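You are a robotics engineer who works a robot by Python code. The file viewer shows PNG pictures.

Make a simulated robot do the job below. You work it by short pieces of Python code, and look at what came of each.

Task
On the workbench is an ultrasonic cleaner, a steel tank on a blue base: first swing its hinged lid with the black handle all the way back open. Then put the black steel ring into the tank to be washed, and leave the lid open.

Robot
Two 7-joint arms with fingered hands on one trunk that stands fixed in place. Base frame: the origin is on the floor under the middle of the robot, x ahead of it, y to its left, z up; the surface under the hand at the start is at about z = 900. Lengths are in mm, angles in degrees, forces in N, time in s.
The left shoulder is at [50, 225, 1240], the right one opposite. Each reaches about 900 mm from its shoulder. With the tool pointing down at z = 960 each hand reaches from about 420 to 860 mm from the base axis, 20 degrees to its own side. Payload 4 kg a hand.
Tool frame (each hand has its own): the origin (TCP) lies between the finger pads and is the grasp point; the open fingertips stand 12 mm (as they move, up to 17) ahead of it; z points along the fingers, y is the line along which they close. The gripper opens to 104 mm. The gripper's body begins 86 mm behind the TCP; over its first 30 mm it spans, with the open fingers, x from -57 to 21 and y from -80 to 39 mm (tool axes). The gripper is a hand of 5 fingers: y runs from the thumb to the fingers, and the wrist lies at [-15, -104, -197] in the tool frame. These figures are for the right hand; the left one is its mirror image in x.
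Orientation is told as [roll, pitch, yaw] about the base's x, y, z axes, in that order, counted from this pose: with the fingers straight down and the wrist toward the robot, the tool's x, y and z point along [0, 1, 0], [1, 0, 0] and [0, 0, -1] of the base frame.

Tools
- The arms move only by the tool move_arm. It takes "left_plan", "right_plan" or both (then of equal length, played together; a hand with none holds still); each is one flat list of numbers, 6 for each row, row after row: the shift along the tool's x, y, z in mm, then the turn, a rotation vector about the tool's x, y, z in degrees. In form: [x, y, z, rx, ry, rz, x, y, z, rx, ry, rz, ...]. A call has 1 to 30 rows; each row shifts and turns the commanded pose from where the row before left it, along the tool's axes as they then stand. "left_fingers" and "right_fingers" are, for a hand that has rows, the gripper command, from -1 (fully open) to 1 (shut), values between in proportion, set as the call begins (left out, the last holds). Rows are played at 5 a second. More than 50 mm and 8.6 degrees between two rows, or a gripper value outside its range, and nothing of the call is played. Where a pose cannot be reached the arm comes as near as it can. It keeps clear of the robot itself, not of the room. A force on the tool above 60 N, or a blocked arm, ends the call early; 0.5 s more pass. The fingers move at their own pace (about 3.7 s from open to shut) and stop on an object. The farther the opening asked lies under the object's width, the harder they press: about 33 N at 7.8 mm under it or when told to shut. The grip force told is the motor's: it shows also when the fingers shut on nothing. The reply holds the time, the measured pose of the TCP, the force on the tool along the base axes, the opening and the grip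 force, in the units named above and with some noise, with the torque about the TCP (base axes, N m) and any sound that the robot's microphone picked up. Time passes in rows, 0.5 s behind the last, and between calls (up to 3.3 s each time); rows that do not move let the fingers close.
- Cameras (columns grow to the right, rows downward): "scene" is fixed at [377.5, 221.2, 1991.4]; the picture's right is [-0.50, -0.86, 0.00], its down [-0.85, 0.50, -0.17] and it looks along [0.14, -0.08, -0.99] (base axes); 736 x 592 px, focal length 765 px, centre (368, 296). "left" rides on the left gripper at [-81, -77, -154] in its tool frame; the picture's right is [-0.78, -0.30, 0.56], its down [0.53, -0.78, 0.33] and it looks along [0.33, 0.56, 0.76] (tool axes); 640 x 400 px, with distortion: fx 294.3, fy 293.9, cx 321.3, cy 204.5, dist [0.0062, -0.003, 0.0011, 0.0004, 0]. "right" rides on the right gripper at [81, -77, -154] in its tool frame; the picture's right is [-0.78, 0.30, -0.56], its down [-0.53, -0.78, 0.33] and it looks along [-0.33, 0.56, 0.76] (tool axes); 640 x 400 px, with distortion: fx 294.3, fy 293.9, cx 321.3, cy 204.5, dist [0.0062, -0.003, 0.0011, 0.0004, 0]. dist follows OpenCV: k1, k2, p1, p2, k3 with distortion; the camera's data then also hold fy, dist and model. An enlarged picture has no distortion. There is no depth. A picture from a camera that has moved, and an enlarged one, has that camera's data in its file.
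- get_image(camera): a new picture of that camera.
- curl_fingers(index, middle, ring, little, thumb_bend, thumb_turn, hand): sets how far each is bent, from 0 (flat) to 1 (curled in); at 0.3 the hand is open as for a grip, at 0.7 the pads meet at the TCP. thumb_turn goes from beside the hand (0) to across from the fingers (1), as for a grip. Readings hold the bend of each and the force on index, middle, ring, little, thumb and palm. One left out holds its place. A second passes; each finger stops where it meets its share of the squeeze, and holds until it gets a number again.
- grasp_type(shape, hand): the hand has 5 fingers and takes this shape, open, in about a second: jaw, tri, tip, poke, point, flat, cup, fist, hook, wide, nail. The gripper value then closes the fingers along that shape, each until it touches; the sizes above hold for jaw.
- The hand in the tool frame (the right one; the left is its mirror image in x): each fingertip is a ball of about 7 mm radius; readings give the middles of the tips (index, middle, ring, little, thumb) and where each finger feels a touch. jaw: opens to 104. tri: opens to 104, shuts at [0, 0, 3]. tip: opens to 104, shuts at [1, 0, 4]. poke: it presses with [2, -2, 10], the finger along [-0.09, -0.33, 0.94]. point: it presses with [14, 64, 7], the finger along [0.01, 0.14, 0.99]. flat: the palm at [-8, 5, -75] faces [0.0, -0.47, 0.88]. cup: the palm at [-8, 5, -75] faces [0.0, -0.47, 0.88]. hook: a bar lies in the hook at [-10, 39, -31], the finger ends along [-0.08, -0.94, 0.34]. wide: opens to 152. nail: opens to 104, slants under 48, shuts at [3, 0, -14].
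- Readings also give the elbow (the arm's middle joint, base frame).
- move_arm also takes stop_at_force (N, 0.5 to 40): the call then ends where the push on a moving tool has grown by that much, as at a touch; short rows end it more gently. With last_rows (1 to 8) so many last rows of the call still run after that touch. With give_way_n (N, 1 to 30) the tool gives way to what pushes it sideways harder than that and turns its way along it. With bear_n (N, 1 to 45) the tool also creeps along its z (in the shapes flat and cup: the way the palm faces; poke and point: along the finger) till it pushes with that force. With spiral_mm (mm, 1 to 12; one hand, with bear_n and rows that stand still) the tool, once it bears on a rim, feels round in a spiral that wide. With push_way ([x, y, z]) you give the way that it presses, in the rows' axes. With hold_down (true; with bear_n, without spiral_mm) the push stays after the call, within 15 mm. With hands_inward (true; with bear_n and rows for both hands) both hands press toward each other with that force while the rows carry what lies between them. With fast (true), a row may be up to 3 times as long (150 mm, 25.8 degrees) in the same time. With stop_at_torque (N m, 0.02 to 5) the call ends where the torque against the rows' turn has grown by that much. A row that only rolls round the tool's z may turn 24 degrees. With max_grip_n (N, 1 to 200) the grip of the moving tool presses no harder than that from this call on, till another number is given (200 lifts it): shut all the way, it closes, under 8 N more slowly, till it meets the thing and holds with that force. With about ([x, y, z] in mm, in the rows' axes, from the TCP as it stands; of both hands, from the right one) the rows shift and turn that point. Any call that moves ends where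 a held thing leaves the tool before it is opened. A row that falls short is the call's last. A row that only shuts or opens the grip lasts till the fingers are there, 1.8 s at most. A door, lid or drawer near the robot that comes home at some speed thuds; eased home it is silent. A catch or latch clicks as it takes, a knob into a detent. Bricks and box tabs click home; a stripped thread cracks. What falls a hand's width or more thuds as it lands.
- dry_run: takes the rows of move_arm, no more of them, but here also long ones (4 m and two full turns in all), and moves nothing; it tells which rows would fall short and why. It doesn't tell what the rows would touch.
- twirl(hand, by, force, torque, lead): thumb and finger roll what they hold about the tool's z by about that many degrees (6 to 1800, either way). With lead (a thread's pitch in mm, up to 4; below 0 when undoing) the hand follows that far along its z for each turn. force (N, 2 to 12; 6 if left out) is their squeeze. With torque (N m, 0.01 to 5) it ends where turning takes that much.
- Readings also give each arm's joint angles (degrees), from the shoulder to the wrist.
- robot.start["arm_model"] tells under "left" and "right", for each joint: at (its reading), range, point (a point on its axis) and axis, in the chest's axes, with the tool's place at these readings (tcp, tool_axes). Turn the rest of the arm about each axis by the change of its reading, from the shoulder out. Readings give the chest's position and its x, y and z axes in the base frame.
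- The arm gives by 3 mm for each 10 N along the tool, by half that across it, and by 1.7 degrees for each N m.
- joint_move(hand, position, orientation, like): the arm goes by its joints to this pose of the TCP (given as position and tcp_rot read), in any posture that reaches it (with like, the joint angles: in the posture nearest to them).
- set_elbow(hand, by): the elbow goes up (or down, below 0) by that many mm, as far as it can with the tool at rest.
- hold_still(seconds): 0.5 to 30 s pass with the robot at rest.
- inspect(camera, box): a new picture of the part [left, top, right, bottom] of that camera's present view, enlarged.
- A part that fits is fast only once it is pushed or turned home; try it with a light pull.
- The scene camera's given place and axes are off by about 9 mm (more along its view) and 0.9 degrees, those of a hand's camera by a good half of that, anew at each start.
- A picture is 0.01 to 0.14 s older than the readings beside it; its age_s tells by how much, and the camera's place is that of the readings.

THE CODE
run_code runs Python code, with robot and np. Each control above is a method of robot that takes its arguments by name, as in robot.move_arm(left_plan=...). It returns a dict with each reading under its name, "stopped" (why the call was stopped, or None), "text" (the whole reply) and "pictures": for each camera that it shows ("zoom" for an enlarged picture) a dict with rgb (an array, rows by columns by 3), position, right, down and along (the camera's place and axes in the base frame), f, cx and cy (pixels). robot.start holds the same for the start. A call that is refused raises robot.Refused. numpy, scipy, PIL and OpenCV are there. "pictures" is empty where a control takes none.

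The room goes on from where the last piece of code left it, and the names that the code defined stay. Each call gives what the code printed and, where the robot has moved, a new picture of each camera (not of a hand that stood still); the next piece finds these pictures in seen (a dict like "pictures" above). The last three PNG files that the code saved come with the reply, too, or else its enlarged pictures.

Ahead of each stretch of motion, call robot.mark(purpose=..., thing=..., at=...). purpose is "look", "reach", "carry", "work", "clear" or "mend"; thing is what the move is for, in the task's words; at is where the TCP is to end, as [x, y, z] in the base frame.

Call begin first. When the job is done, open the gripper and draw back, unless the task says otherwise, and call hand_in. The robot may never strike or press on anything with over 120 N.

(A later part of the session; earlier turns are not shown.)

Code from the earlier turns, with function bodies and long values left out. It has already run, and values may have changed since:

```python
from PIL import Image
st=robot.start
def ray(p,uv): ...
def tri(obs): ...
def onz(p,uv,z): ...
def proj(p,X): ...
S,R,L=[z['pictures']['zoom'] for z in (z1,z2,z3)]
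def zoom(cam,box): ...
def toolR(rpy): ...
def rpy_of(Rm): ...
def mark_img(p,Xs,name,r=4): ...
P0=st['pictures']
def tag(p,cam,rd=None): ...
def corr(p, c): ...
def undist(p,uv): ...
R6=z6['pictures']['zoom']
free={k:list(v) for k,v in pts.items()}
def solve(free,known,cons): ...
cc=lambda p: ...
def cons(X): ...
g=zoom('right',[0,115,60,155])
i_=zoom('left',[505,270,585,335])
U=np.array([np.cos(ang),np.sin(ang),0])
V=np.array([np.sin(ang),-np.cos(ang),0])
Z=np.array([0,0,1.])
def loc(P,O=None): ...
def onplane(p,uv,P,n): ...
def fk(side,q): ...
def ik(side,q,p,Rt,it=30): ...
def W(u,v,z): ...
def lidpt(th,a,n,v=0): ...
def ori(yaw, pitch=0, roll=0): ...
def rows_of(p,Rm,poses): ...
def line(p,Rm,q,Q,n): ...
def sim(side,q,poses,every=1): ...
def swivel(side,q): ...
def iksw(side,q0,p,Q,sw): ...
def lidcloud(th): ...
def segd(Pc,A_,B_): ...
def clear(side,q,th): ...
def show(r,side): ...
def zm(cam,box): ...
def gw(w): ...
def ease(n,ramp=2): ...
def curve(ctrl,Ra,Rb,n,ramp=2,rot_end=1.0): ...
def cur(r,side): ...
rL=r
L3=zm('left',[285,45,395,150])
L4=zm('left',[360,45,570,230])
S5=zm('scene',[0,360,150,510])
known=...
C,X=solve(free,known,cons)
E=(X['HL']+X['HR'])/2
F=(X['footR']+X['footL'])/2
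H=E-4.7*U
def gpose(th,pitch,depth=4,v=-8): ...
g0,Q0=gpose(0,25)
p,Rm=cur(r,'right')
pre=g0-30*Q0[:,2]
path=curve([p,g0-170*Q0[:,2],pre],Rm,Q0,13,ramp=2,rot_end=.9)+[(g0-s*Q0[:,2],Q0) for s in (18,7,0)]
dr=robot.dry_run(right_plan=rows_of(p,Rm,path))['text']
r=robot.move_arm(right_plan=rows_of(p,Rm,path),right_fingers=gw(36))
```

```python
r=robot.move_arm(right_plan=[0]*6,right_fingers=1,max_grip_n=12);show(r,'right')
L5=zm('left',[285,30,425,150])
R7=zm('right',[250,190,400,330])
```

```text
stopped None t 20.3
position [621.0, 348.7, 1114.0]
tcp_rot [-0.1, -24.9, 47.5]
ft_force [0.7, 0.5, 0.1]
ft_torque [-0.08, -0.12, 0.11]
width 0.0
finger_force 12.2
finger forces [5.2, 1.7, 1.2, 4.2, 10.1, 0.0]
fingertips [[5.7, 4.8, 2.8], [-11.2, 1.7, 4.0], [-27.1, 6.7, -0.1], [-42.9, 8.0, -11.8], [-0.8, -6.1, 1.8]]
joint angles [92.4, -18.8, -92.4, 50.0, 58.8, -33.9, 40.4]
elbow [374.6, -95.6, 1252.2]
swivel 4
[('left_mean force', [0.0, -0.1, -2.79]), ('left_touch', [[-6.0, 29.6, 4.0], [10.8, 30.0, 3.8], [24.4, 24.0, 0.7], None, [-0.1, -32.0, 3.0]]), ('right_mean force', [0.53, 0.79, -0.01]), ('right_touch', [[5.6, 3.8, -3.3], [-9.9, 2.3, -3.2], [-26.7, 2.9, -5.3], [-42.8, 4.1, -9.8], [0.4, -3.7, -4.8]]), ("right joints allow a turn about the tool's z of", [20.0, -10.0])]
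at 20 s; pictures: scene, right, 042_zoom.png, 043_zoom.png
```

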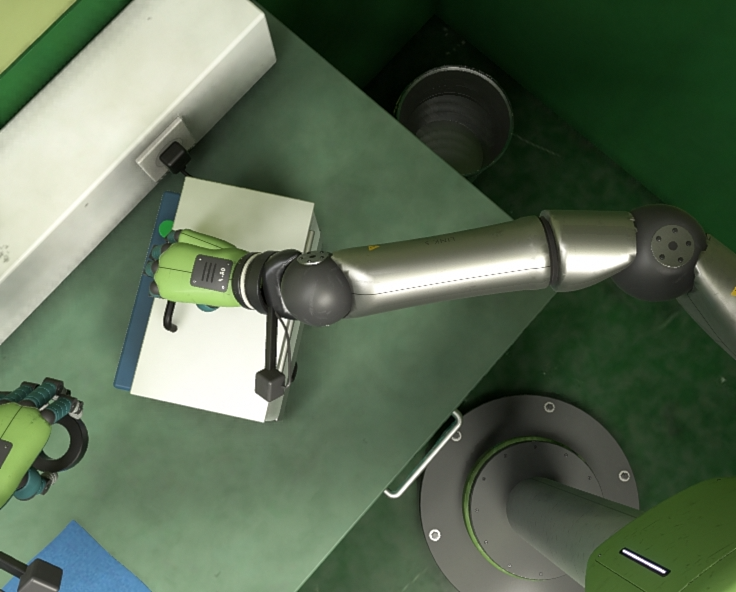

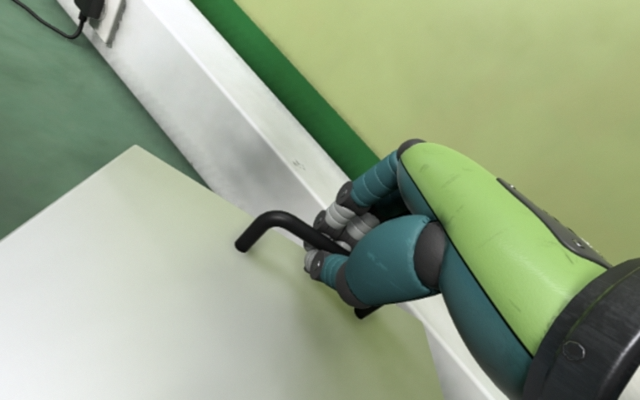

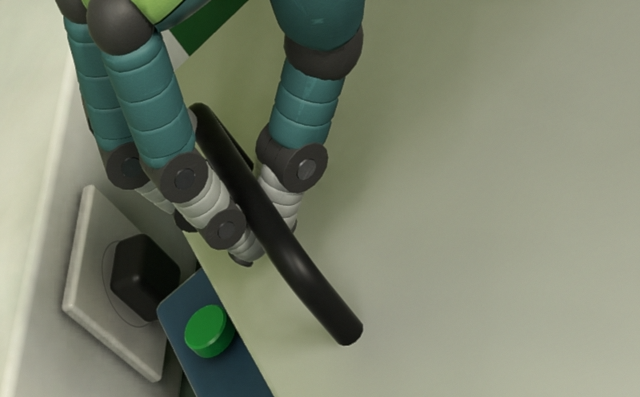

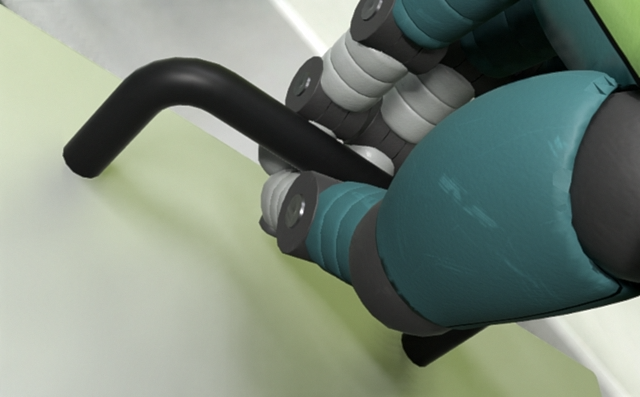

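```python
p,Rm=cur(r,'right')
bar_t=Rm.T@(lidpt(0,134.3,37,-8)-p);print(bar_t)
def pit(th): return np.interp(th,[0,45,90,110,140],[25,55,73,78,90])
def gp2(th):
    Q=ori(47.45,pit(th));return lidpt(th,134.3,37,-8)-Q@bar_t,Q
def lidstate(r):
    p,Rm=cur(r,'right');b_=p+Rm@bar_t-H;a_=np.arctan2(b_[2],b_@U);Fv=np.array(r['right_ft_force'])
    er=np.cos(a_)*U+np.sin(a_)*Z;et=-np.sin(a_)*U+np.cos(a_)*Z
    th=np.degrees(a_-np.arctan2(37,134.3))
    print('lid',th.round(1),'r',np.hypot(b_[2],b_@U).round(1),'v',(b_@V).round(1),'Frad',(Fv@er).round(1),'Ftan',(Fv@et).round(1),'Fv',(Fv@V).round(1));return th
robot.mark(purpose='work',thing='hinged lid with the black handle',at=gp2(108)[0].tolist())
path=[gp2(t) for t in 48*ease(10,2)]
r=robot.move_arm(right_plan=rows_of(*gp2(0),path));show(r,'right');lidstate(r)
L5=zm('left',[330,0,590,160])
```

```text
[-0.71027988  1.12529117 -6.31181763]
stopped None t 22.7
position [575.0, 297.6, 1205.5]
tcp_rot [-0.7, -56.3, 47.9]
ft_force [1.9, 0.0, -0.6]
ft_torque [-0.1, -0.18, 0.02]
width 0.0
finger_force 12.3
finger forces [0.0, 0.0, 0.3, 4.6, 10.7, 0.0]
fingertips [[6.9, 4.3, 3.0], [-11.0, 1.4, 3.5], [-26.9, 5.7, -0.3], [-42.9, 8.0, -11.8], [-0.8, -6.1, 1.8]]
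joint angles [82.5, -0.3, -83.9, 87.3, -6.0, -39.4, 84.6]
elbow [396.4, -203.8, 1196.2]
swivel -10
[('left_touch', [[-5.9, 29.5, 3.5], [10.9, 29.8, 3.5], [24.6, 24.4, 0.1], None, [-1.1, -32.0, 3.2]]), ('right_touch', [None, None, [-27.4, 3.3, -5.8], [-43.2, 4.8, -11.3], [1.3, -3.6, -4.5]]), ("right joints allow a turn about the tool's z of", [60.0, -140.0])]
lid 48.3 r 141.3 v -7.4 Frad 0.0 Ftan -1.4 Fv 1.4
at 23 s; pictures: scene, right, 046_zoom.png
```

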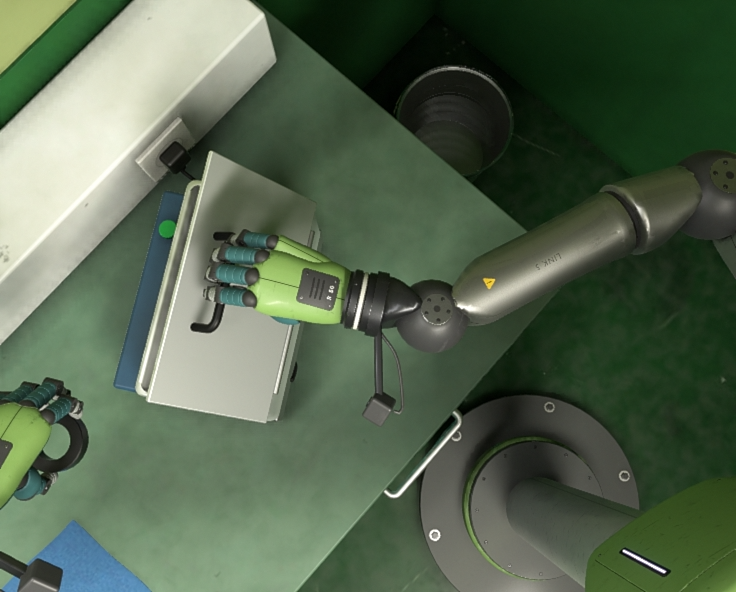

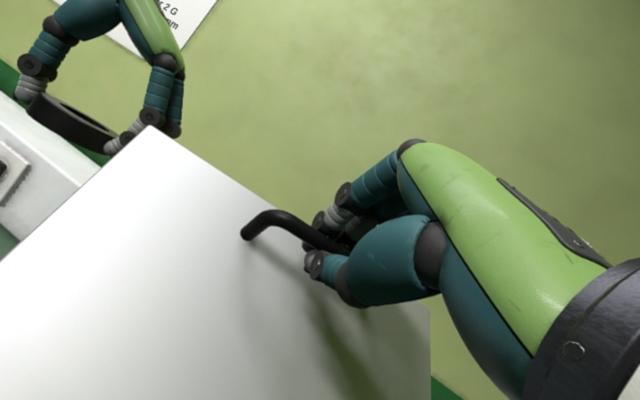

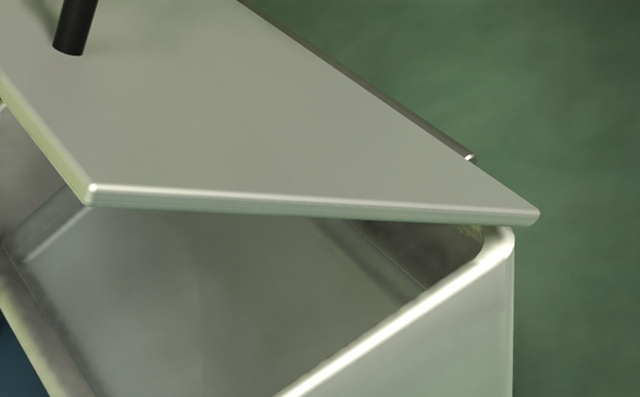

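```python
path=[gp2(t) for t in 48+42*ease(8,1)]
r=robot.move_arm(right_plan=rows_of(*gp2(48),path));show(r,'right');th=lidstate(r)
if r['stopped'] is None and np.linalg.norm(r['right_ft_force'])<8:
    path=[gp2(t) for t in np.arange(92,127,2)]
    r=robot.move_arm(right_plan=rows_of(*gp2(90),path),stop_at_force=4);show(r,'right');th=lidstate(r)
L5=zm('left',[280,0,640,260])
```

```text
stopped None t 24.7
position [508.0, 225.0, 1215.3]
tcp_rot [-0.9, -73.0, 48.1]
ft_force [2.0, 2.3, -7.0]
ft_torque [-0.01, -0.15, -0.01]
width 0.0
finger_force 11.4
finger forces [0.1, 0.0, 0.4, 1.9, 13.2, 0.0]
fingertips [[6.4, 2.6, 2.9], [-11.3, 0.6, 3.0], [-27.9, 2.9, -0.5], [-42.9, 8.0, -11.8], [0.6, -7.1, 1.7]]
joint angles [66.5, 10.6, -78.7, 108.7, -35.6, -44.5, 91.3]
elbow [370.7, -271.2, 1106.1]
swivel -22
[('left_touch', [[-5.5, 28.7, 4.4], [11.5, 29.9, 3.6], [24.8, 24.6, -0.5], None, [-0.3, -32.2, 2.5]]), ('right_touch', [None, None, [-28.1, 0.5, -7.4], [-43.1, 2.2, -10.7], [1.0, -5.0, -6.0]]), ("right joints allow a turn about the tool's z of", [70.0, -220.0])]
lid 90.0 r 140.1 v -7.6 Frad -7.6 Ftan -1.1 Fv -0.1
stopped stopped in row 6 (right hand): the force on the tool changed by as much as was asked; the commanded pose now lies on the row's line, as far along as the tool got t 26.4
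position [496.0, 212.1, 1208.6]
tcp_rot [-0.9, -75.4, 48.2]
ft_force [1.8, 2.1, -4.4]
ft_torque [-0.07, -0.11, 0.08]
width 0.0
finger_force 11.3
finger forces [0.1, 0.0, 1.0, 3.2, 12.7, 0.0]
fingertips [[6.4, 2.6, 2.9], [-11.3, 0.6, 3.0], [-28.7, 4.4, 0.2], [-42.9, 8.0, -11.8], [0.6, -7.1, 1.7]]
joint angles [63.4, 12.5, -78.8, 111.3, -41.2, -44.5, 93.2]
elbow [361.5, -284.1, 1088.6]
swivel -24
[('left_touch', [[-4.9, 29.5, 3.9], [12.0, 28.8, 3.6], [24.0, 24.0, 0.6], None, [-0.2, -32.9, 3.0]]), ('right_touch', [None, None, [-28.2, 1.8, -5.3], [-43.0, 3.9, -10.6], [1.4, -5.0, -4.8]]), ("right joints allow a turn about the tool's z of", [70.0, -220.0]), ('stopped in row 6 (right hand)', "the force on the tool changed by as much as was asked; the commanded pose now lies on the row's line, as far along as the tool got")]
lid 97.9 r 139.4 v -7.7 Frad -5.1 Ftan -0.8 Fv -0.1
at 26 s; pictures: scene, right, 050_zoom.png
```

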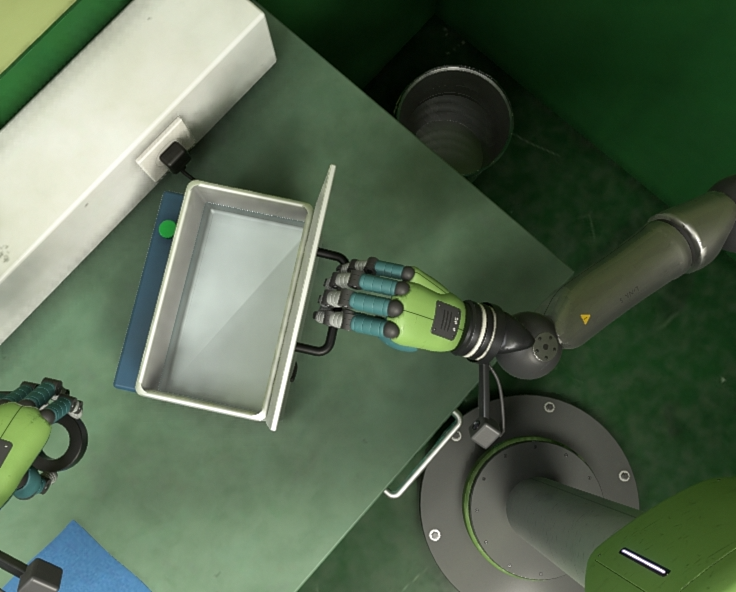

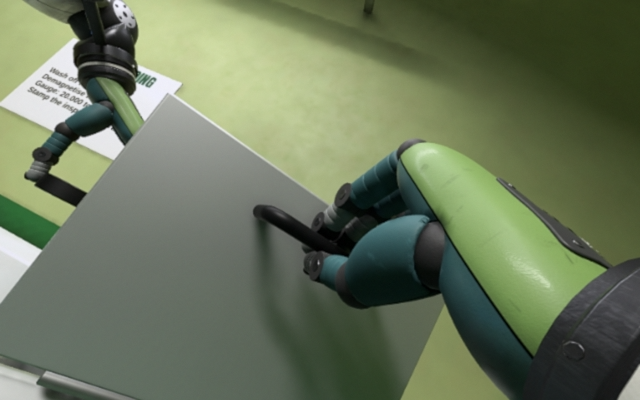

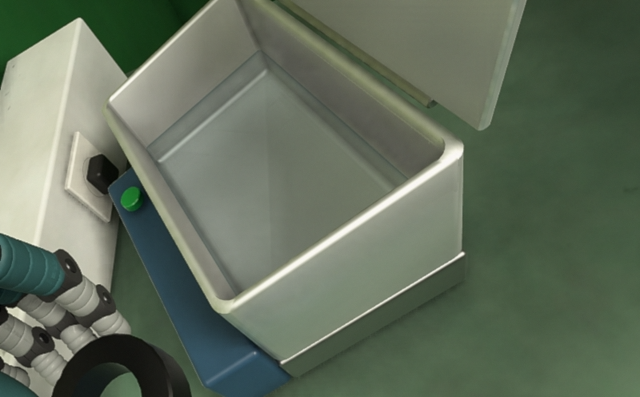

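```python
def lidang():
    s=zm('scene',[230,140,430,460]);return s
p,Rm=cur(r,'right')
def gp3(t):
    q,Q=gp2(t);b_=lidpt(t,134.3,37,0)-H
    return q-b_/np.linalg.norm(b_)*np.interp(t,[98,104,125],[0,0.8,1.2]),Q
path=[gp3(t) for t in np.arange(99.5,126,1.5)]
r=robot.move_arm(right_plan=rows_of(*gp3(th),path),stop_at_force=6);show(r,'right');th=lidstate(r);print(r['text'][-600:])
S6=lidang();mark_img(cc(S6),[lidpt(th,165.3,1.8,v) for v in (-134.3,134.3)]+[lidpt(th,134.3,37,v) for v in (-35,35)],'a.png')
```

```text
stopped stopped in row 3 (right hand): the force on the tool changed by as much as was asked; the commanded pose now lies on the row's line, as far along as the tool got t 27.4
position [496.1, 211.5, 1207.9]
tcp_rot [-0.7, -76.1, 48.1]
ft_force [1.7, 3.5, -5.3]
ft_torque [-0.1, -0.16, 0.05]
width 0.0
finger_force 12.6
finger forces [0.0, 0.0, 1.4, 3.2, 13.3, 0.0]
fingertips [[6.4, 2.6, 2.9], [-11.3, 0.6, 3.0], [-26.4, 4.4, 0.5], [-42.9, 8.0, -11.8], [0.6, -7.1, 1.7]]
joint angles [62.5, 12.6, -78.4, 111.3, -42.9, -44.0, 93.8]
elbow [357.0, -282.5, 1084.9]
swivel -25
[('left_touch', [[-5.1, 28.5, 5.1], [11.6, 30.2, 4.1], [25.7, 24.1, -0.5], None, [0.0, -31.8, 2.9]]), ('right_touch', [None, None, [-27.4, 1.9, -6.2], [-43.3, 4.3, -11.0], [2.3, -5.3, -5.2]]), ("right joints allow a turn about the tool's z of", [70.0, -220.0]), ('stopped in row 3 (right hand)', "the force on the tool changed by as much as was asked; the commanded pose now lies on the row's line, as far along as the tool got")]
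lid 98.1 r 138.9 v -7.2 Frad -6.3 Ftan -1.3 Fv -1.1
, 0.6, 3.0], [-26.4, 4.4, 0.5], [-42.9, 8.0, -11.8], [0.6, -7.1, 1.7]]
right_touch: [-, -, [-27.4, 1.9, -6.2], [-43.3, 4.3, -11.0], [2.3, -5.3, -5.2]]
right_joint angles: [62.5, 12.6, -78.4, 111.3, -42.9, -44.0, 93.8]
right_elbow: [357.0, -282.5, 1084.9]
right joints allow a turn about the tool's z of: [70.0, -220.0]
chest position: [0.5, 0.1, 1240.7]
chest axes: [[1.0, -0.0001, -0.0005], [0.0001, 1.0, -0.0004], [0.0005, 0.0004, 1.0]]
stopped in row 3 (right hand): the force on the tool changed by as much as was asked; the commanded pose now lies on the row's line, as far along as the tool got
at 27 s; pictures: scene, a.png
```

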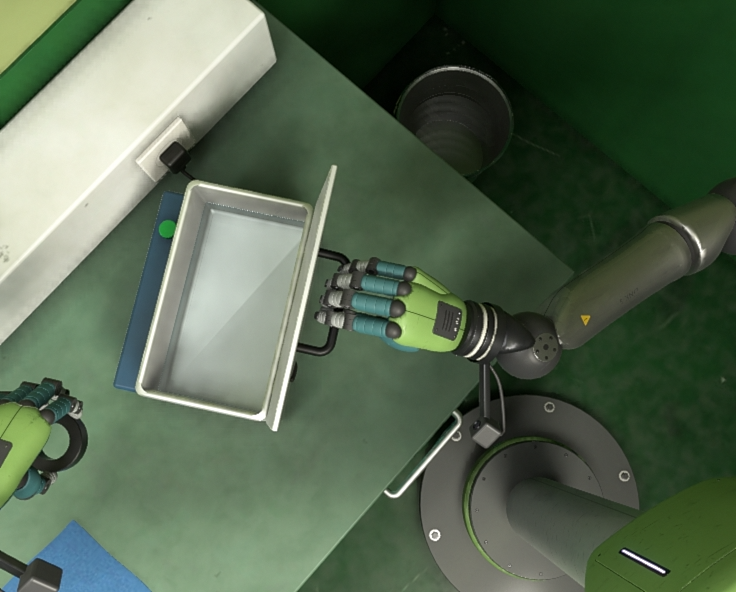

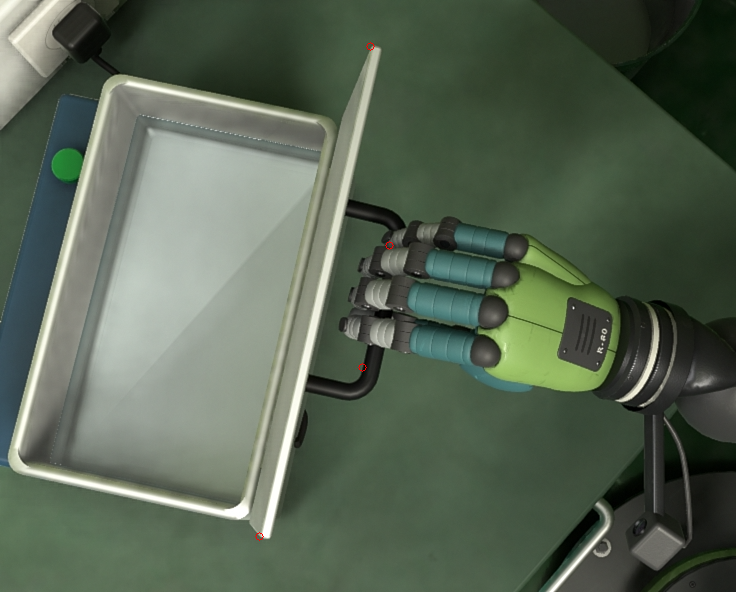

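```python
p,Rm=cur(r,'right')
end=np.array([450,60,1235.])
path=[(p,Rm)]+curve([p,p-85*Rm[:,2],end],Rm,ori(35,68),8)
sim('right',r['right_joint angles'],path,3)
dr=robot.dry_run(right_plan=rows_of(p,Rm,path))['text'];print(dr);assert 'every row' in dr
robot.mark(purpose='clear',thing='hinged lid with the black handle',at=end.tolist())
r=robot.move_arm(right_plan=[0]*6,right_fingers=gw(32));show(r,'right')
if r['right_width']>22:
    r=robot.move_arm(right_plan=rows_of(p,Rm,path[1:]));show(r,'right')
S6=zm('scene',[110,150,370,450]);mark_img(cc(S6),[lidpt(100,165.3,1.8,v) for v in (-134.3,134.3)]+[lidpt(100,134.3,37,v) for v in (-35,35)],'a.png')
L6=zm('left',[300,0,600,270]);Image.fromarray(L6['rgb']).save('b.png')
```

```text
[ 479.  190. 1214.] [ 63.  15. -79. 117. -38. -50.  89.] el [ 359. -296. 1090.] wr [ 337.   25. 1165.] 0.0
[ 450.  115. 1229.] [ 66.  24. -78. 133. -27. -62.  81.] el [ 350. -349. 1108.] wr [ 289.  -36. 1196.] 0.0
[ 450.   60. 1235.] [ 67.  32. -75. 140. -21. -66.  79.] el [ 335. -393. 1124.] wr [ 277.  -80. 1212.] 0.0
every row is in reach
right fingertips at the last pose, as now bent (base frame): [[447.0, 65.0, 1237.0], [456.0, 51.0, 1234.0], [464.0, 37.0, 1239.0], [465.0, 18.0, 1247.0], [447.0, 58.0, 1228.0]]
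stopped None t 29.8
position [496.1, 211.4, 1207.9]
tcp_rot [-0.8, -76.1, 48.3]
ft_force [0.0, -1.6, -0.1]
ft_torque [0.01, 0.01, 0.03]
width 31.5
finger_force 0.1
finger forces [0.0, 0.1, 0.0, 0.0, 0.0, 0.0]
fingertips [[5.5, 22.9, 4.1], [-10.4, 23.1, 3.9], [-27.1, 23.1, -0.6], [-41.8, 26.1, -12.7], [-0.2, -24.4, 3.0]]
joint angles [62.4, 12.5, -78.3, 111.2, -43.0, -43.9, 93.8]
elbow [359.6, -283.5, 1082.4]
swivel -25
[('left_mean force', [0.0, -0.19, -2.92]), ('left_touch', [[-5.9, 28.7, 3.7], [11.1, 29.7, 4.4], [24.8, 23.6, 0.2], None, [0.9, -32.7, 3.6]]), ('right_mean force', [0.52, 0.8, -1.02]), ("right joints allow a turn about the tool's z of", [70.0, -220.0])]
stopped None t 31.9
position [445.3, 57.5, 1234.8]
tcp_rot [0.9, -67.9, 34.4]
ft_force [-0.3, 0.5, 0.1]
ft_torque [-0.01, 0.04, 0.01]
width 31.5
finger_force 0.0
finger forces [0.1, 0.0, 0.0, 0.0, 0.0, 0.0]
fingertips [[5.5, 22.9, 4.1], [-10.4, 23.1, 3.9], [-27.1, 23.1, -0.6], [-41.8, 26.1, -12.7], [-0.2, -24.4, 3.0]]
joint angles [66.5, 32.2, -74.9, 140.8, -20.8, -66.4, 78.7]
elbow [332.6, -395.8, 1122.2]
swivel -19
[('left_touch', [[-6.3, 29.7, 4.8], [11.1, 29.6, 4.2], [24.6, 23.7, -0.3], None, [0.8, -32.0, 2.9]]), ("right joints allow a turn about the tool's z of", [80.0, -220.0])]
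at 32 s; pictures: scene, right, a.png, b.png
```

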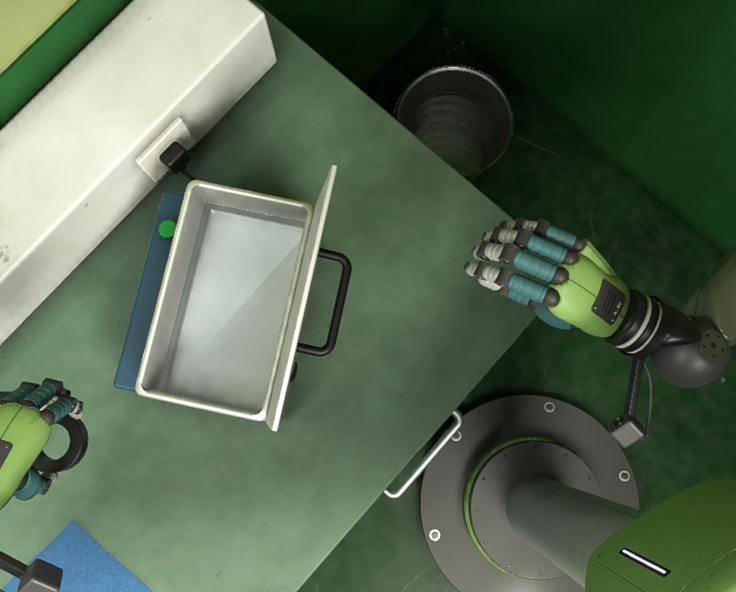

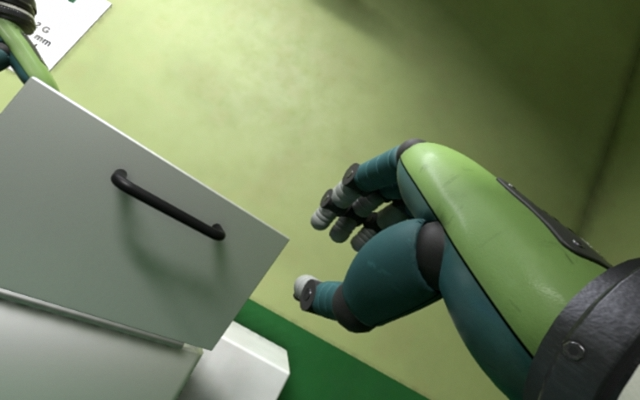

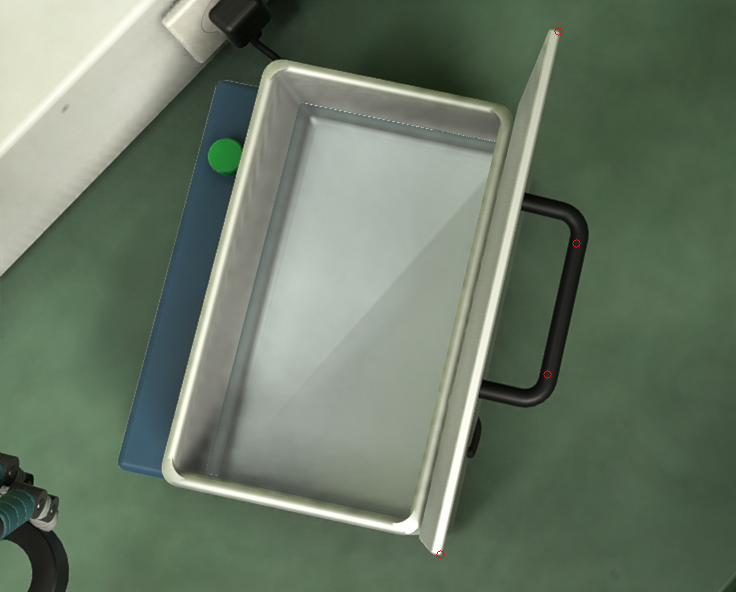

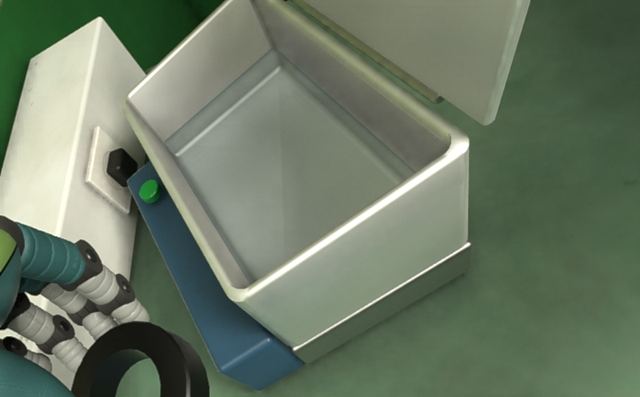

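```python
lh=lambda P:loc(P,H)
print('rim FR',lh(tri([(cc(S6),(271,64)),(cc(L6),(128,100))])[0]),'FL',lh(tri([(cc(S6),(169,479)),(cc(L6),(238,294))])[0]),'HL',lh(tri([(cc(S6),(413,527)),(cc(L6),(460,145))])[0]))
for uv in ((228,250),(208,290),(390,92),(300,495),(459,300),(474,300)):print(uv,lh(onz(cc(S6),uv,1072)))
t=tri([(cc(S6),(313,119)),(cc(L6),(176,155))]);print('floor FR',lh(t[0]),t[1])
for uv in ((280,66),(273,48),(176,155),(165,140)):print(uv,lh(onplane(cc(L6),uv,H+122*V,V)))
# left camera housing, seen by the scene camera
p,Rm=cur(r,'left')
S7=zm('scene',[0,480,120,592]);mark_img(cc(S7),[p+Rm@np.array([-81,-77,-154])],'a.png')
R8=zm('right',[0,0,160,110]);mark_img(cc(R8),[p+Rm@np.array([-81,-77,-154])],'b.png')
pR0,RR0=cur(st,'right')
for uv in ((634,250),(650,209),(700,222),(685,270),(660,270)):
    print([ (RR0.T@(onz(cc(P0['scene']),uv,zz)-pR0)).round() for zz in (1570,1600)])
```

```text
rim FR [ 157.9  130.7 1075.4] FL [ 157.3 -131.7 1081.7] HL [   9.5 -129.2 1074.6]
(228, 250) [ 159.4   11.3 1072. ]
(208, 290) [ 165.4  -15.5 1072. ]
(390, 92) [  84.6  129.7 1072. ]
(300, 495) [  80.3 -125.1 1072. ]
(459, 300) [  13.    10.1 1072. ]
(474, 300) [   4.   12. 1072.]
floor FR [152.3 122.4 986.6] [1.5, 1.5]
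(280, 66) [ 14.8 122.  988.4]
(273, 48) [  14.1  122.  1011.8]
(176, 155) [153.6 122.  987.5]
(165, 140) [ 152.1  122.  1013.7]
[array([  91.,  -77., -150.]), array([ 102.,  -73., -180.])]
[array([  66.,  -71., -150.]), array([  79.,  -67., -180.])]
[array([  56.,  -98., -150.]), array([  70.,  -92., -180.])]
[array([  84., -106., -150.]), array([  96.,  -99., -180.])]
[array([  92.,  -95., -150.]), array([ 103.,  -89., -180.])]
at 32 s; pictures: a.png, b.png
```

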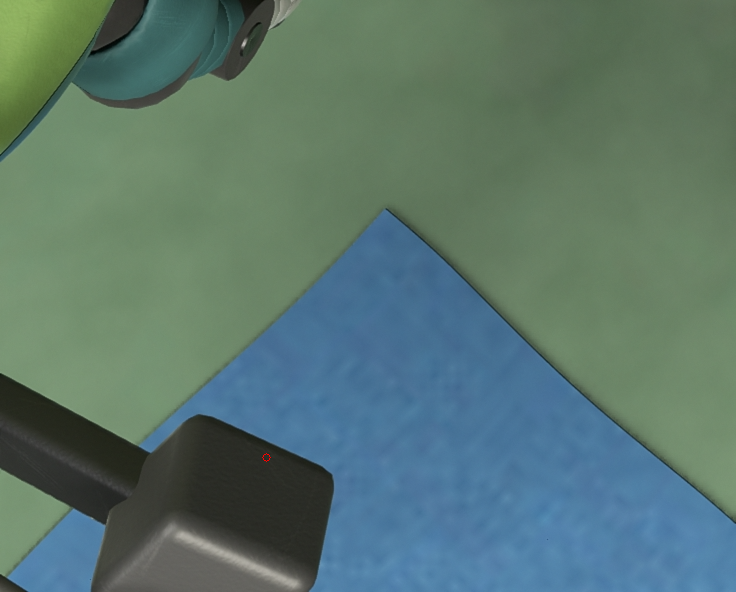

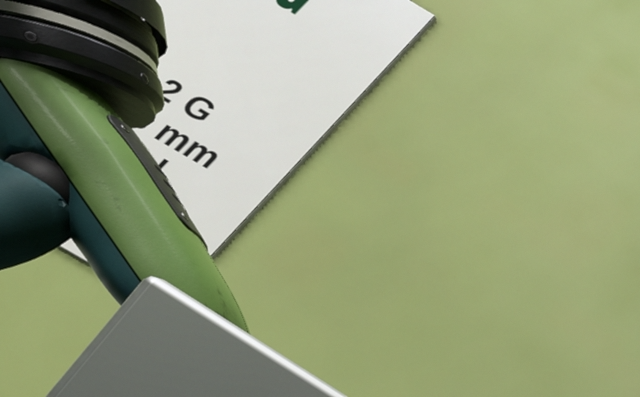

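```python
p,Rm=cur(r,'left');Qt=ori(-60)
path=curve([p,W(110,-30,1185),W(88,0,1175),W(88,0,1014)],Rm,Qt,14,ramp=3,rot_end=.55)
rim=np.array([W(u,v,z) for z in (1078,1050,1020) for u in np.linspace(14,155,20) for v in (-124,124)]+[W(u,v,z) for z in (1078,1050,1020) for u in (14,155) for v in np.linspace(-124,124,35)])
lc=np.array([lidpt(100,a_,-4,v) for a_ in np.linspace(0,166,24) for v in np.linspace(-134,134,40)])
hp=np.array([[4+32*np.cos(t),32*np.sin(t),14] for t in np.linspace(0,6.28,12)]+[[58,45,-40],[-24,55,-40],[55,-10,-80],[0,-55,-20],[-15,-70,-90]])
cam=np.array([[-105,-73,-175],[-95,-75,-150],[-100,-100,-175]])
c1=[round(min(np.linalg.norm(rim-(q+Q@h_),axis=1).min() for h_ in hp)) for q,Q in path]
c2=[round(min(np.linalg.norm(lc-(q+Q@h_),axis=1).min() for h_ in cam)) for q,Q in path];print(c1,c2)
qq=sim('left',r['left_joint angles'],path,7);print(clear('left',qq,100))
dr=robot.dry_run(left_plan=rows_of(p,Rm,path+[(W(88,0,980),Qt)]))['text'];print(dr)
assert 'every row' in dr and min(c1)>8 and min(c2)>12 and clear('left',qq,100)>80
robot.mark(purpose='carry',thing='black steel ring',at=W(88,0,998).tolist())
r=robot.move_arm(left_plan=rows_of(p,Rm,path));show(r,'left');print(lh(r['left_position']))
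if r['stopped'] is None and np.linalg.norm(np.array(r['left_ft_force'])-[0,0,-2.8])<3:
    r=robot.move_arm(left_plan=[0,0,2.5,0,0,0]*14,stop_at_force=3);show(r,'left');print(lh(r['left_position']))
```

```text
[96, 91, 86, 86, 86, 82, 74, 58, 39, 30, 32, 25, 26, 20] [201, 190, 174, 154, 134, 116, 98, 78, 57, 42, 33, 28, 25, 24]
[ 579.  359. 1165.] [104.  62. -90.  78. 119. -76. -43.] el [ 224.  526. 1284.] wr [ 538.  457. 1363.] 0.0
[ 595.  308. 1014.] [ 90.  59. -95.  83. 116. -57. -46.] el [ 245.  516. 1238.] wr [ 556.  406. 1211.] 0.1
128
every row is in reach
left fingertips at the last pose, as now bent (base frame): [[606.0, 276.0, 977.0], [622.0, 282.0, 977.0], [633.0, 297.0, 981.0], [646.0, 303.0, 993.0], [576.0, 339.0, 978.0]]
stopped None t 35.1
position [594.9, 307.7, 1013.5]
tcp_rot [-0.1, -0.1, -60.2]
ft_force [0.3, 0.1, -2.3]
ft_torque [-0.04, 0.02, 0.01]
width 51.2
finger_force 19.6
finger forces [11.6, 6.5, 2.4, 0.0, 20.3, 0.0]
fingertips [[-6.0, 33.3, 4.0], [10.8, 34.8, 3.9], [29.4, 28.5, 0.1], [42.0, 28.2, -12.3], [-1.3, -36.0, 2.7]]
joint angles [88.6, 59.5, -92.7, 82.6, 115.3, -57.6, -45.3]
elbow [244.7, 518.3, 1236.8]
swivel 3
[('left_touch', [[-5.6, 28.8, 3.8], [12.2, 30.3, 4.7], [24.9, 24.0, -0.1], None, [-1.1, -31.5, 2.7]]), ("left joints allow a turn about the tool's z of", [120.0, -210.0])]
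[ 8.8100e+01 -2.0000e-01  1.0135e+03]
stopped None t 38.3
position [595.5, 308.0, 980.4]
tcp_rot [0.0, -0.2, -60.2]
ft_force [0.1, 0.4, -1.0]
ft_torque [0.01, 0.0, 0.02]
width 50.8
finger_force 20.0
finger forces [11.3, 6.6, 2.4, 0.0, 20.3, 0.0]
fingertips [[-6.0, 33.3, 4.0], [10.8, 34.8, 3.9], [29.4, 28.5, 0.1], [41.8, 26.2, -11.9], [-1.3, -36.0, 2.7]]
joint angles [85.9, 58.9, -94.4, 81.7, 115.9, -53.9, -47.7]
elbow [247.4, 509.7, 1225.9]
swivel 5
[('left_touch', [[-5.9, 29.1, 3.8], [11.1, 30.9, 3.5], [25.1, 22.8, 0.5], None, [-1.1, -31.8, 3.5]]), ("left joints allow a turn about the tool's z of", [130.0, -210.0])]
[ 88.7   0.  980.4]
at 38 s; pictures: scene, left
```

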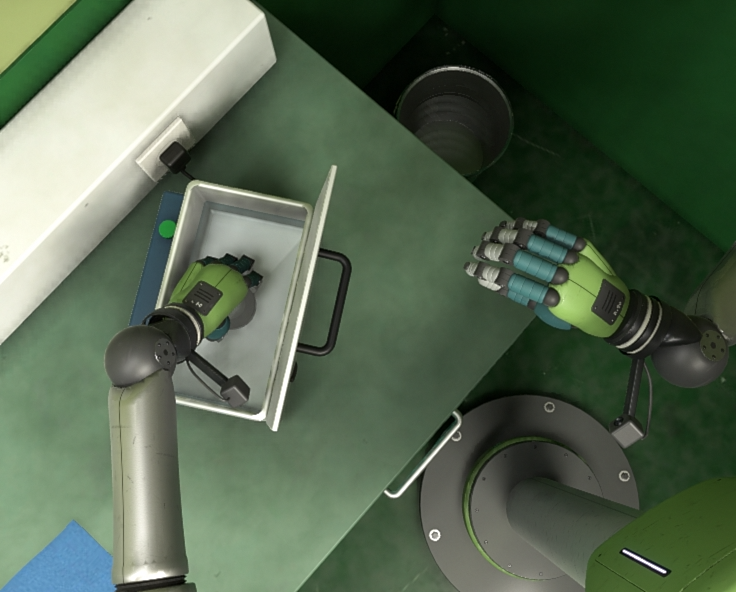

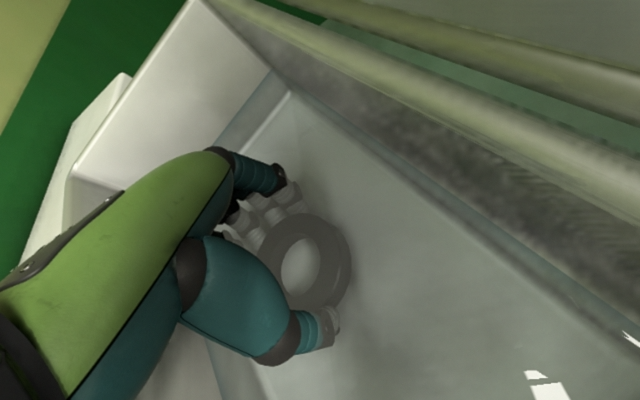

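```python
r=robot.hold_still(seconds=0.5);print(r.get('left_mean force'),r['left_ft_force'],r['left_position'])
S8=zm('scene',[130,220,310,420])
L7=zm('left',[40,60,400,380])
```

```text
[0.13, -0.08, -0.38] [0.1, -0.6, -0.7] [595.4, 308.1, 980.3]
at 39 s; pictures: scene, 068_zoom.png, 069_zoom.png
```

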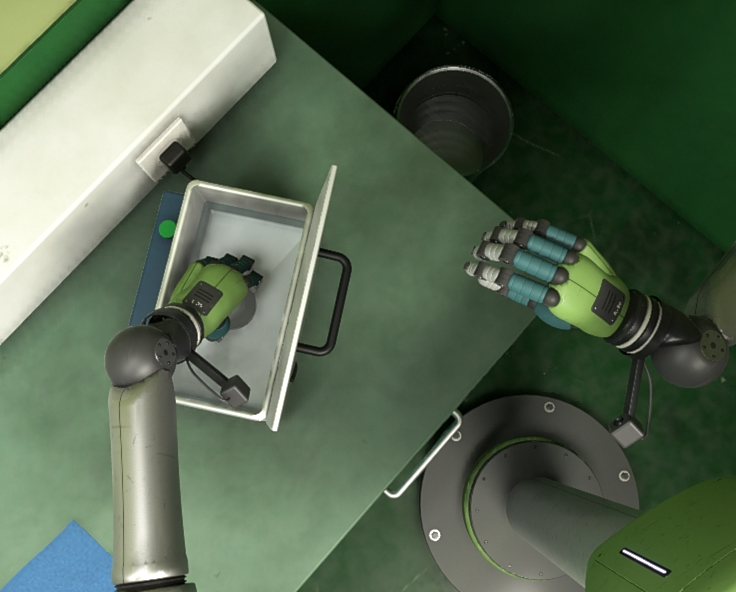

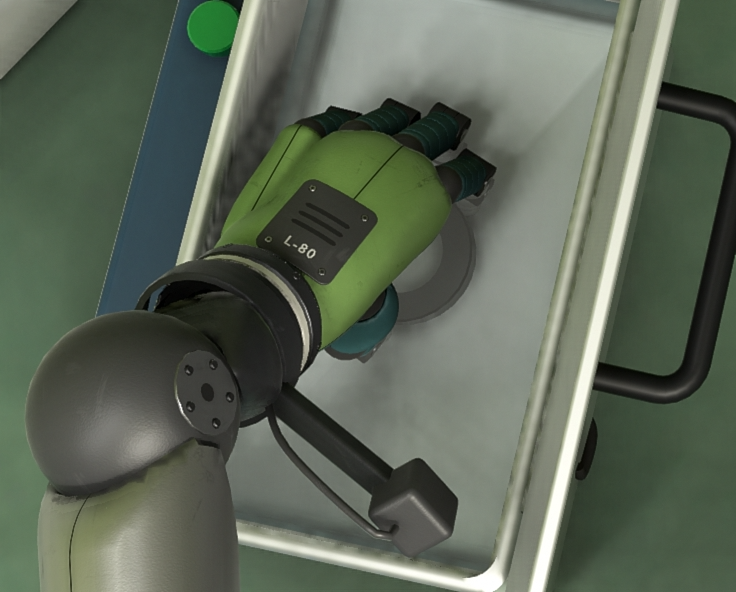

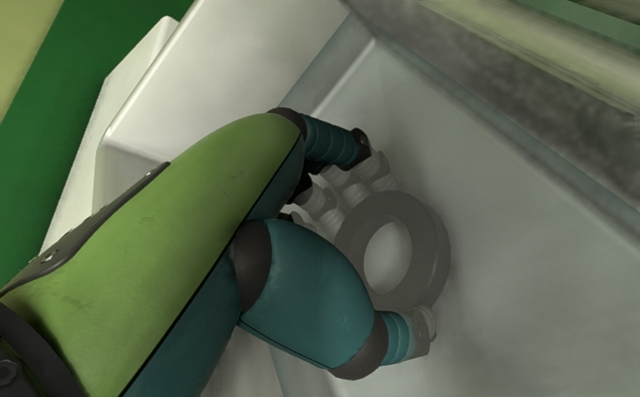

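```python
p,Rm=cur(r,'left')
end=W(150,-110,1250)
path=curve([p,W(88,0,1150),W(92,0,1220),end],Rm,ori(-58),11,ramp=2)
hp2=np.array([[x,y,z] for x in (-22,55) for y in (-60,62) for z in (12,-40)])
c1=[round(min(np.linalg.norm(rim-(q+Q@h_),axis=1).min() for h_ in hp)) for q,Q in path]
c2=[round(min(np.linalg.norm(lc-(q+Q@h_),axis=1).min() for h_ in cam)) for q,Q in path];print(c1,c2)
dr=robot.dry_run(left_plan=rows_of(p,Rm,path))['text'];print(dr);assert 'every row' in dr and min(c2)>12
robot.mark(purpose='clear',thing='black steel ring',at=end.tolist())
r=robot.move_arm(left_plan=[0]*6,left_fingers=gw(84));show(r,'left')
L8=zm('left',[200,160,420,360])
if r['left_width']>76 and max(r['left_finger forces'])<1:
    r=robot.move_arm(left_plan=rows_of(p,Rm,path));show(r,'left')
S9=zm('scene',[110,150,370,450]);mark_img(cc(S9),[lidpt(100,165.3,1.8,v) for v in (-134.3,134.3)]+[W(92,0,983)],'a.png');Image.fromarray(L8['rgb']).save('b.png')
```

```text
[12, 22, 29, 31, 46, 76, 106, 130, 147, 155, 158] [21, 25, 32, 40, 56, 84, 116, 145, 172, 190, 198]
every row is in reach
left fingertips at the last pose, as now bent (base frame): [[568.0, 395.0, 1245.0], [584.0, 403.0, 1245.0], [594.0, 418.0, 1249.0], [606.0, 426.0, 1261.0], [536.0, 456.0, 1246.0]]
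stopped None t 40.1
position [595.3, 308.3, 980.1]
tcp_rot [0.0, -0.2, -60.2]
ft_force [0.6, 0.3, 0.7]
ft_torque [-0.01, -0.01, -0.02]
width 83.6
finger_force 0.1
finger forces [0.1, 0.0, 0.1, 0.1, 0.0, 0.0]
fingertips [[-5.5, 48.6, 4.0], [11.9, 48.2, 3.9], [28.0, 50.5, -0.2], [42.3, 48.9, -15.3], [0.3, -50.6, 2.8]]
joint angles [85.9, 59.0, -94.4, 81.7, 115.9, -53.9, -47.8]
elbow [247.8, 516.6, 1223.9]
swivel 5
[('left_mean force', [-0.1, -0.07, 0.2]), ('right_mean force', [0.07, 0.04, 0.18]), ("left joints allow a turn about the tool's z of", [130.0, -210.0])]
stopped None t 42.7
position [557.5, 427.4, 1248.2]
tcp_rot [-0.2, 0.1, -57.6]
ft_force [0.8, 0.0, 0.4]
ft_torque [0.04, -0.02, 0.03]
width 83.4
finger_force 0.1
finger forces [0.0, 0.1, 0.0, 0.0, 0.0, 0.1]
fingertips [[-5.5, 48.6, 4.0], [11.9, 48.2, 3.9], [28.0, 50.5, -0.2], [42.3, 48.9, -15.3], [0.3, -50.6, 2.8]]
joint angles [112.6, 62.9, -87.8, 67.2, 119.7, -90.3, -46.4]
elbow [214.8, 529.3, 1308.1]
swivel -14
[("left joints allow a turn about the tool's z of", [40.0, -180.0])]
at 43 s; pictures: scene, left, a.png, b.png
```

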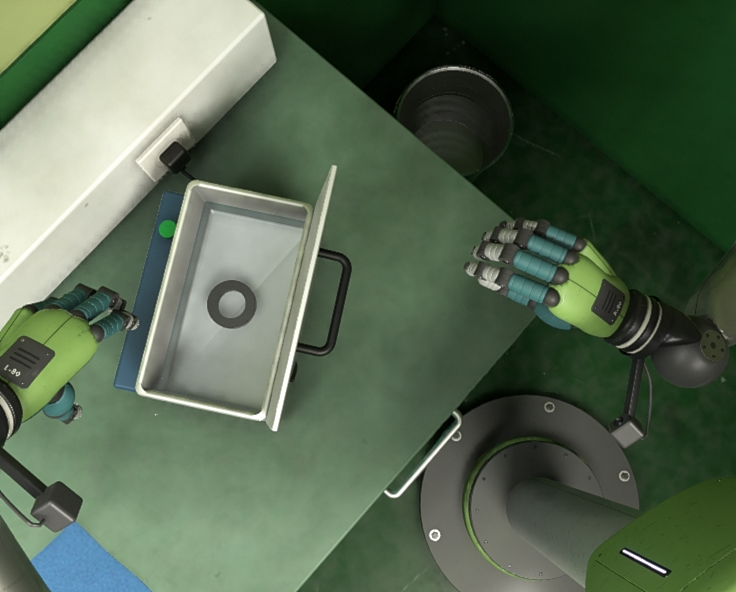

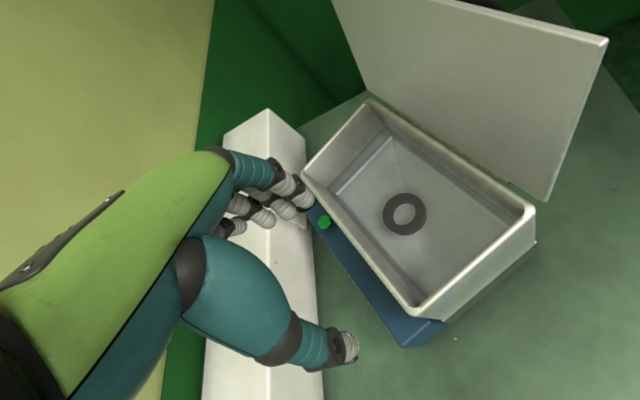

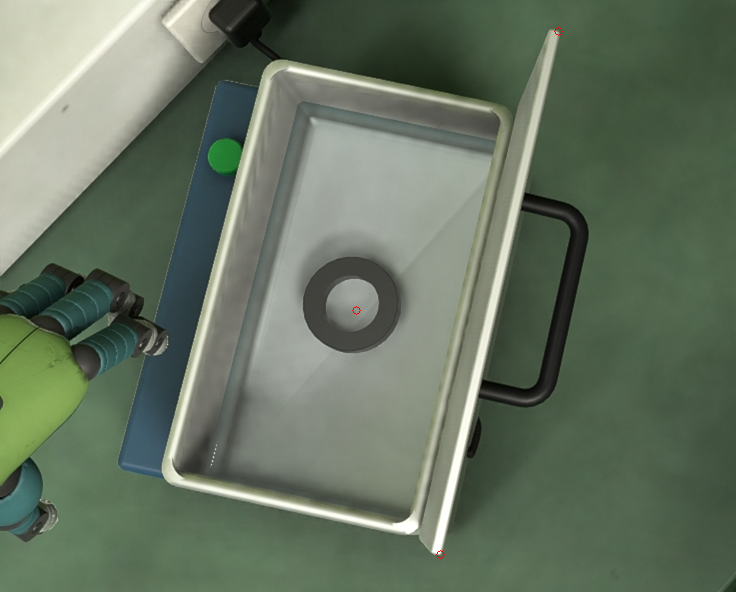

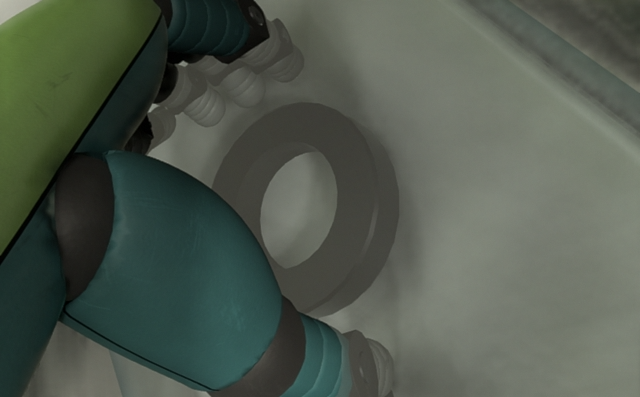

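```python
zm('left',[400,290,520,380]);zm('scene',[90,360,220,470]);
```

```text
at 43 s; pictures: 077_zoom.png, 078_zoom.png
```

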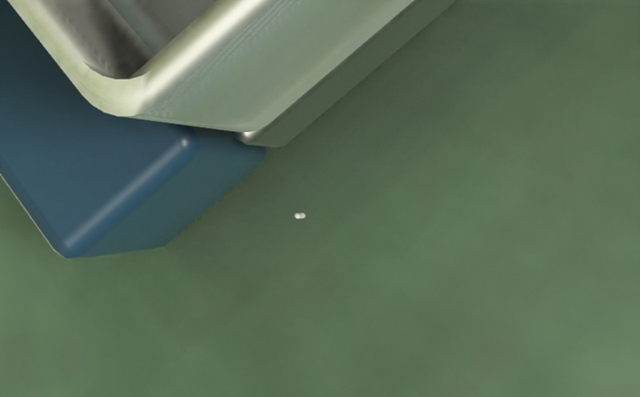

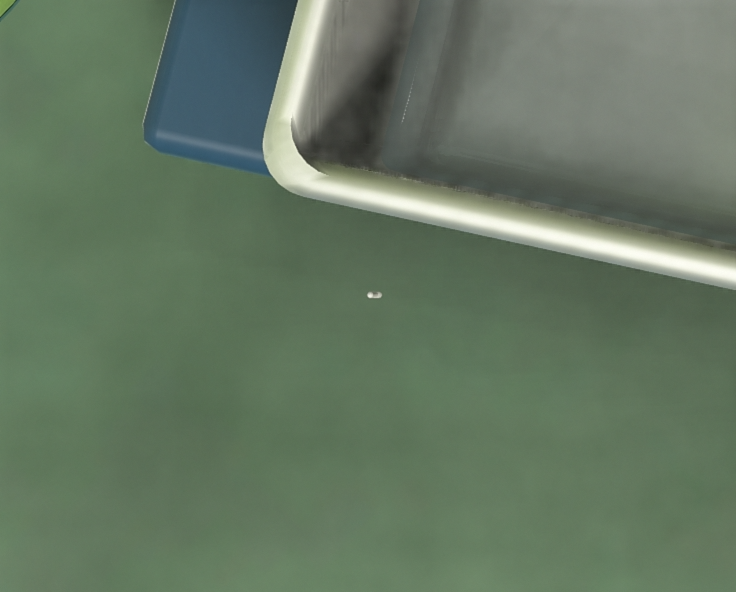

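Request:
hand_in()

```text
Handed in.
```

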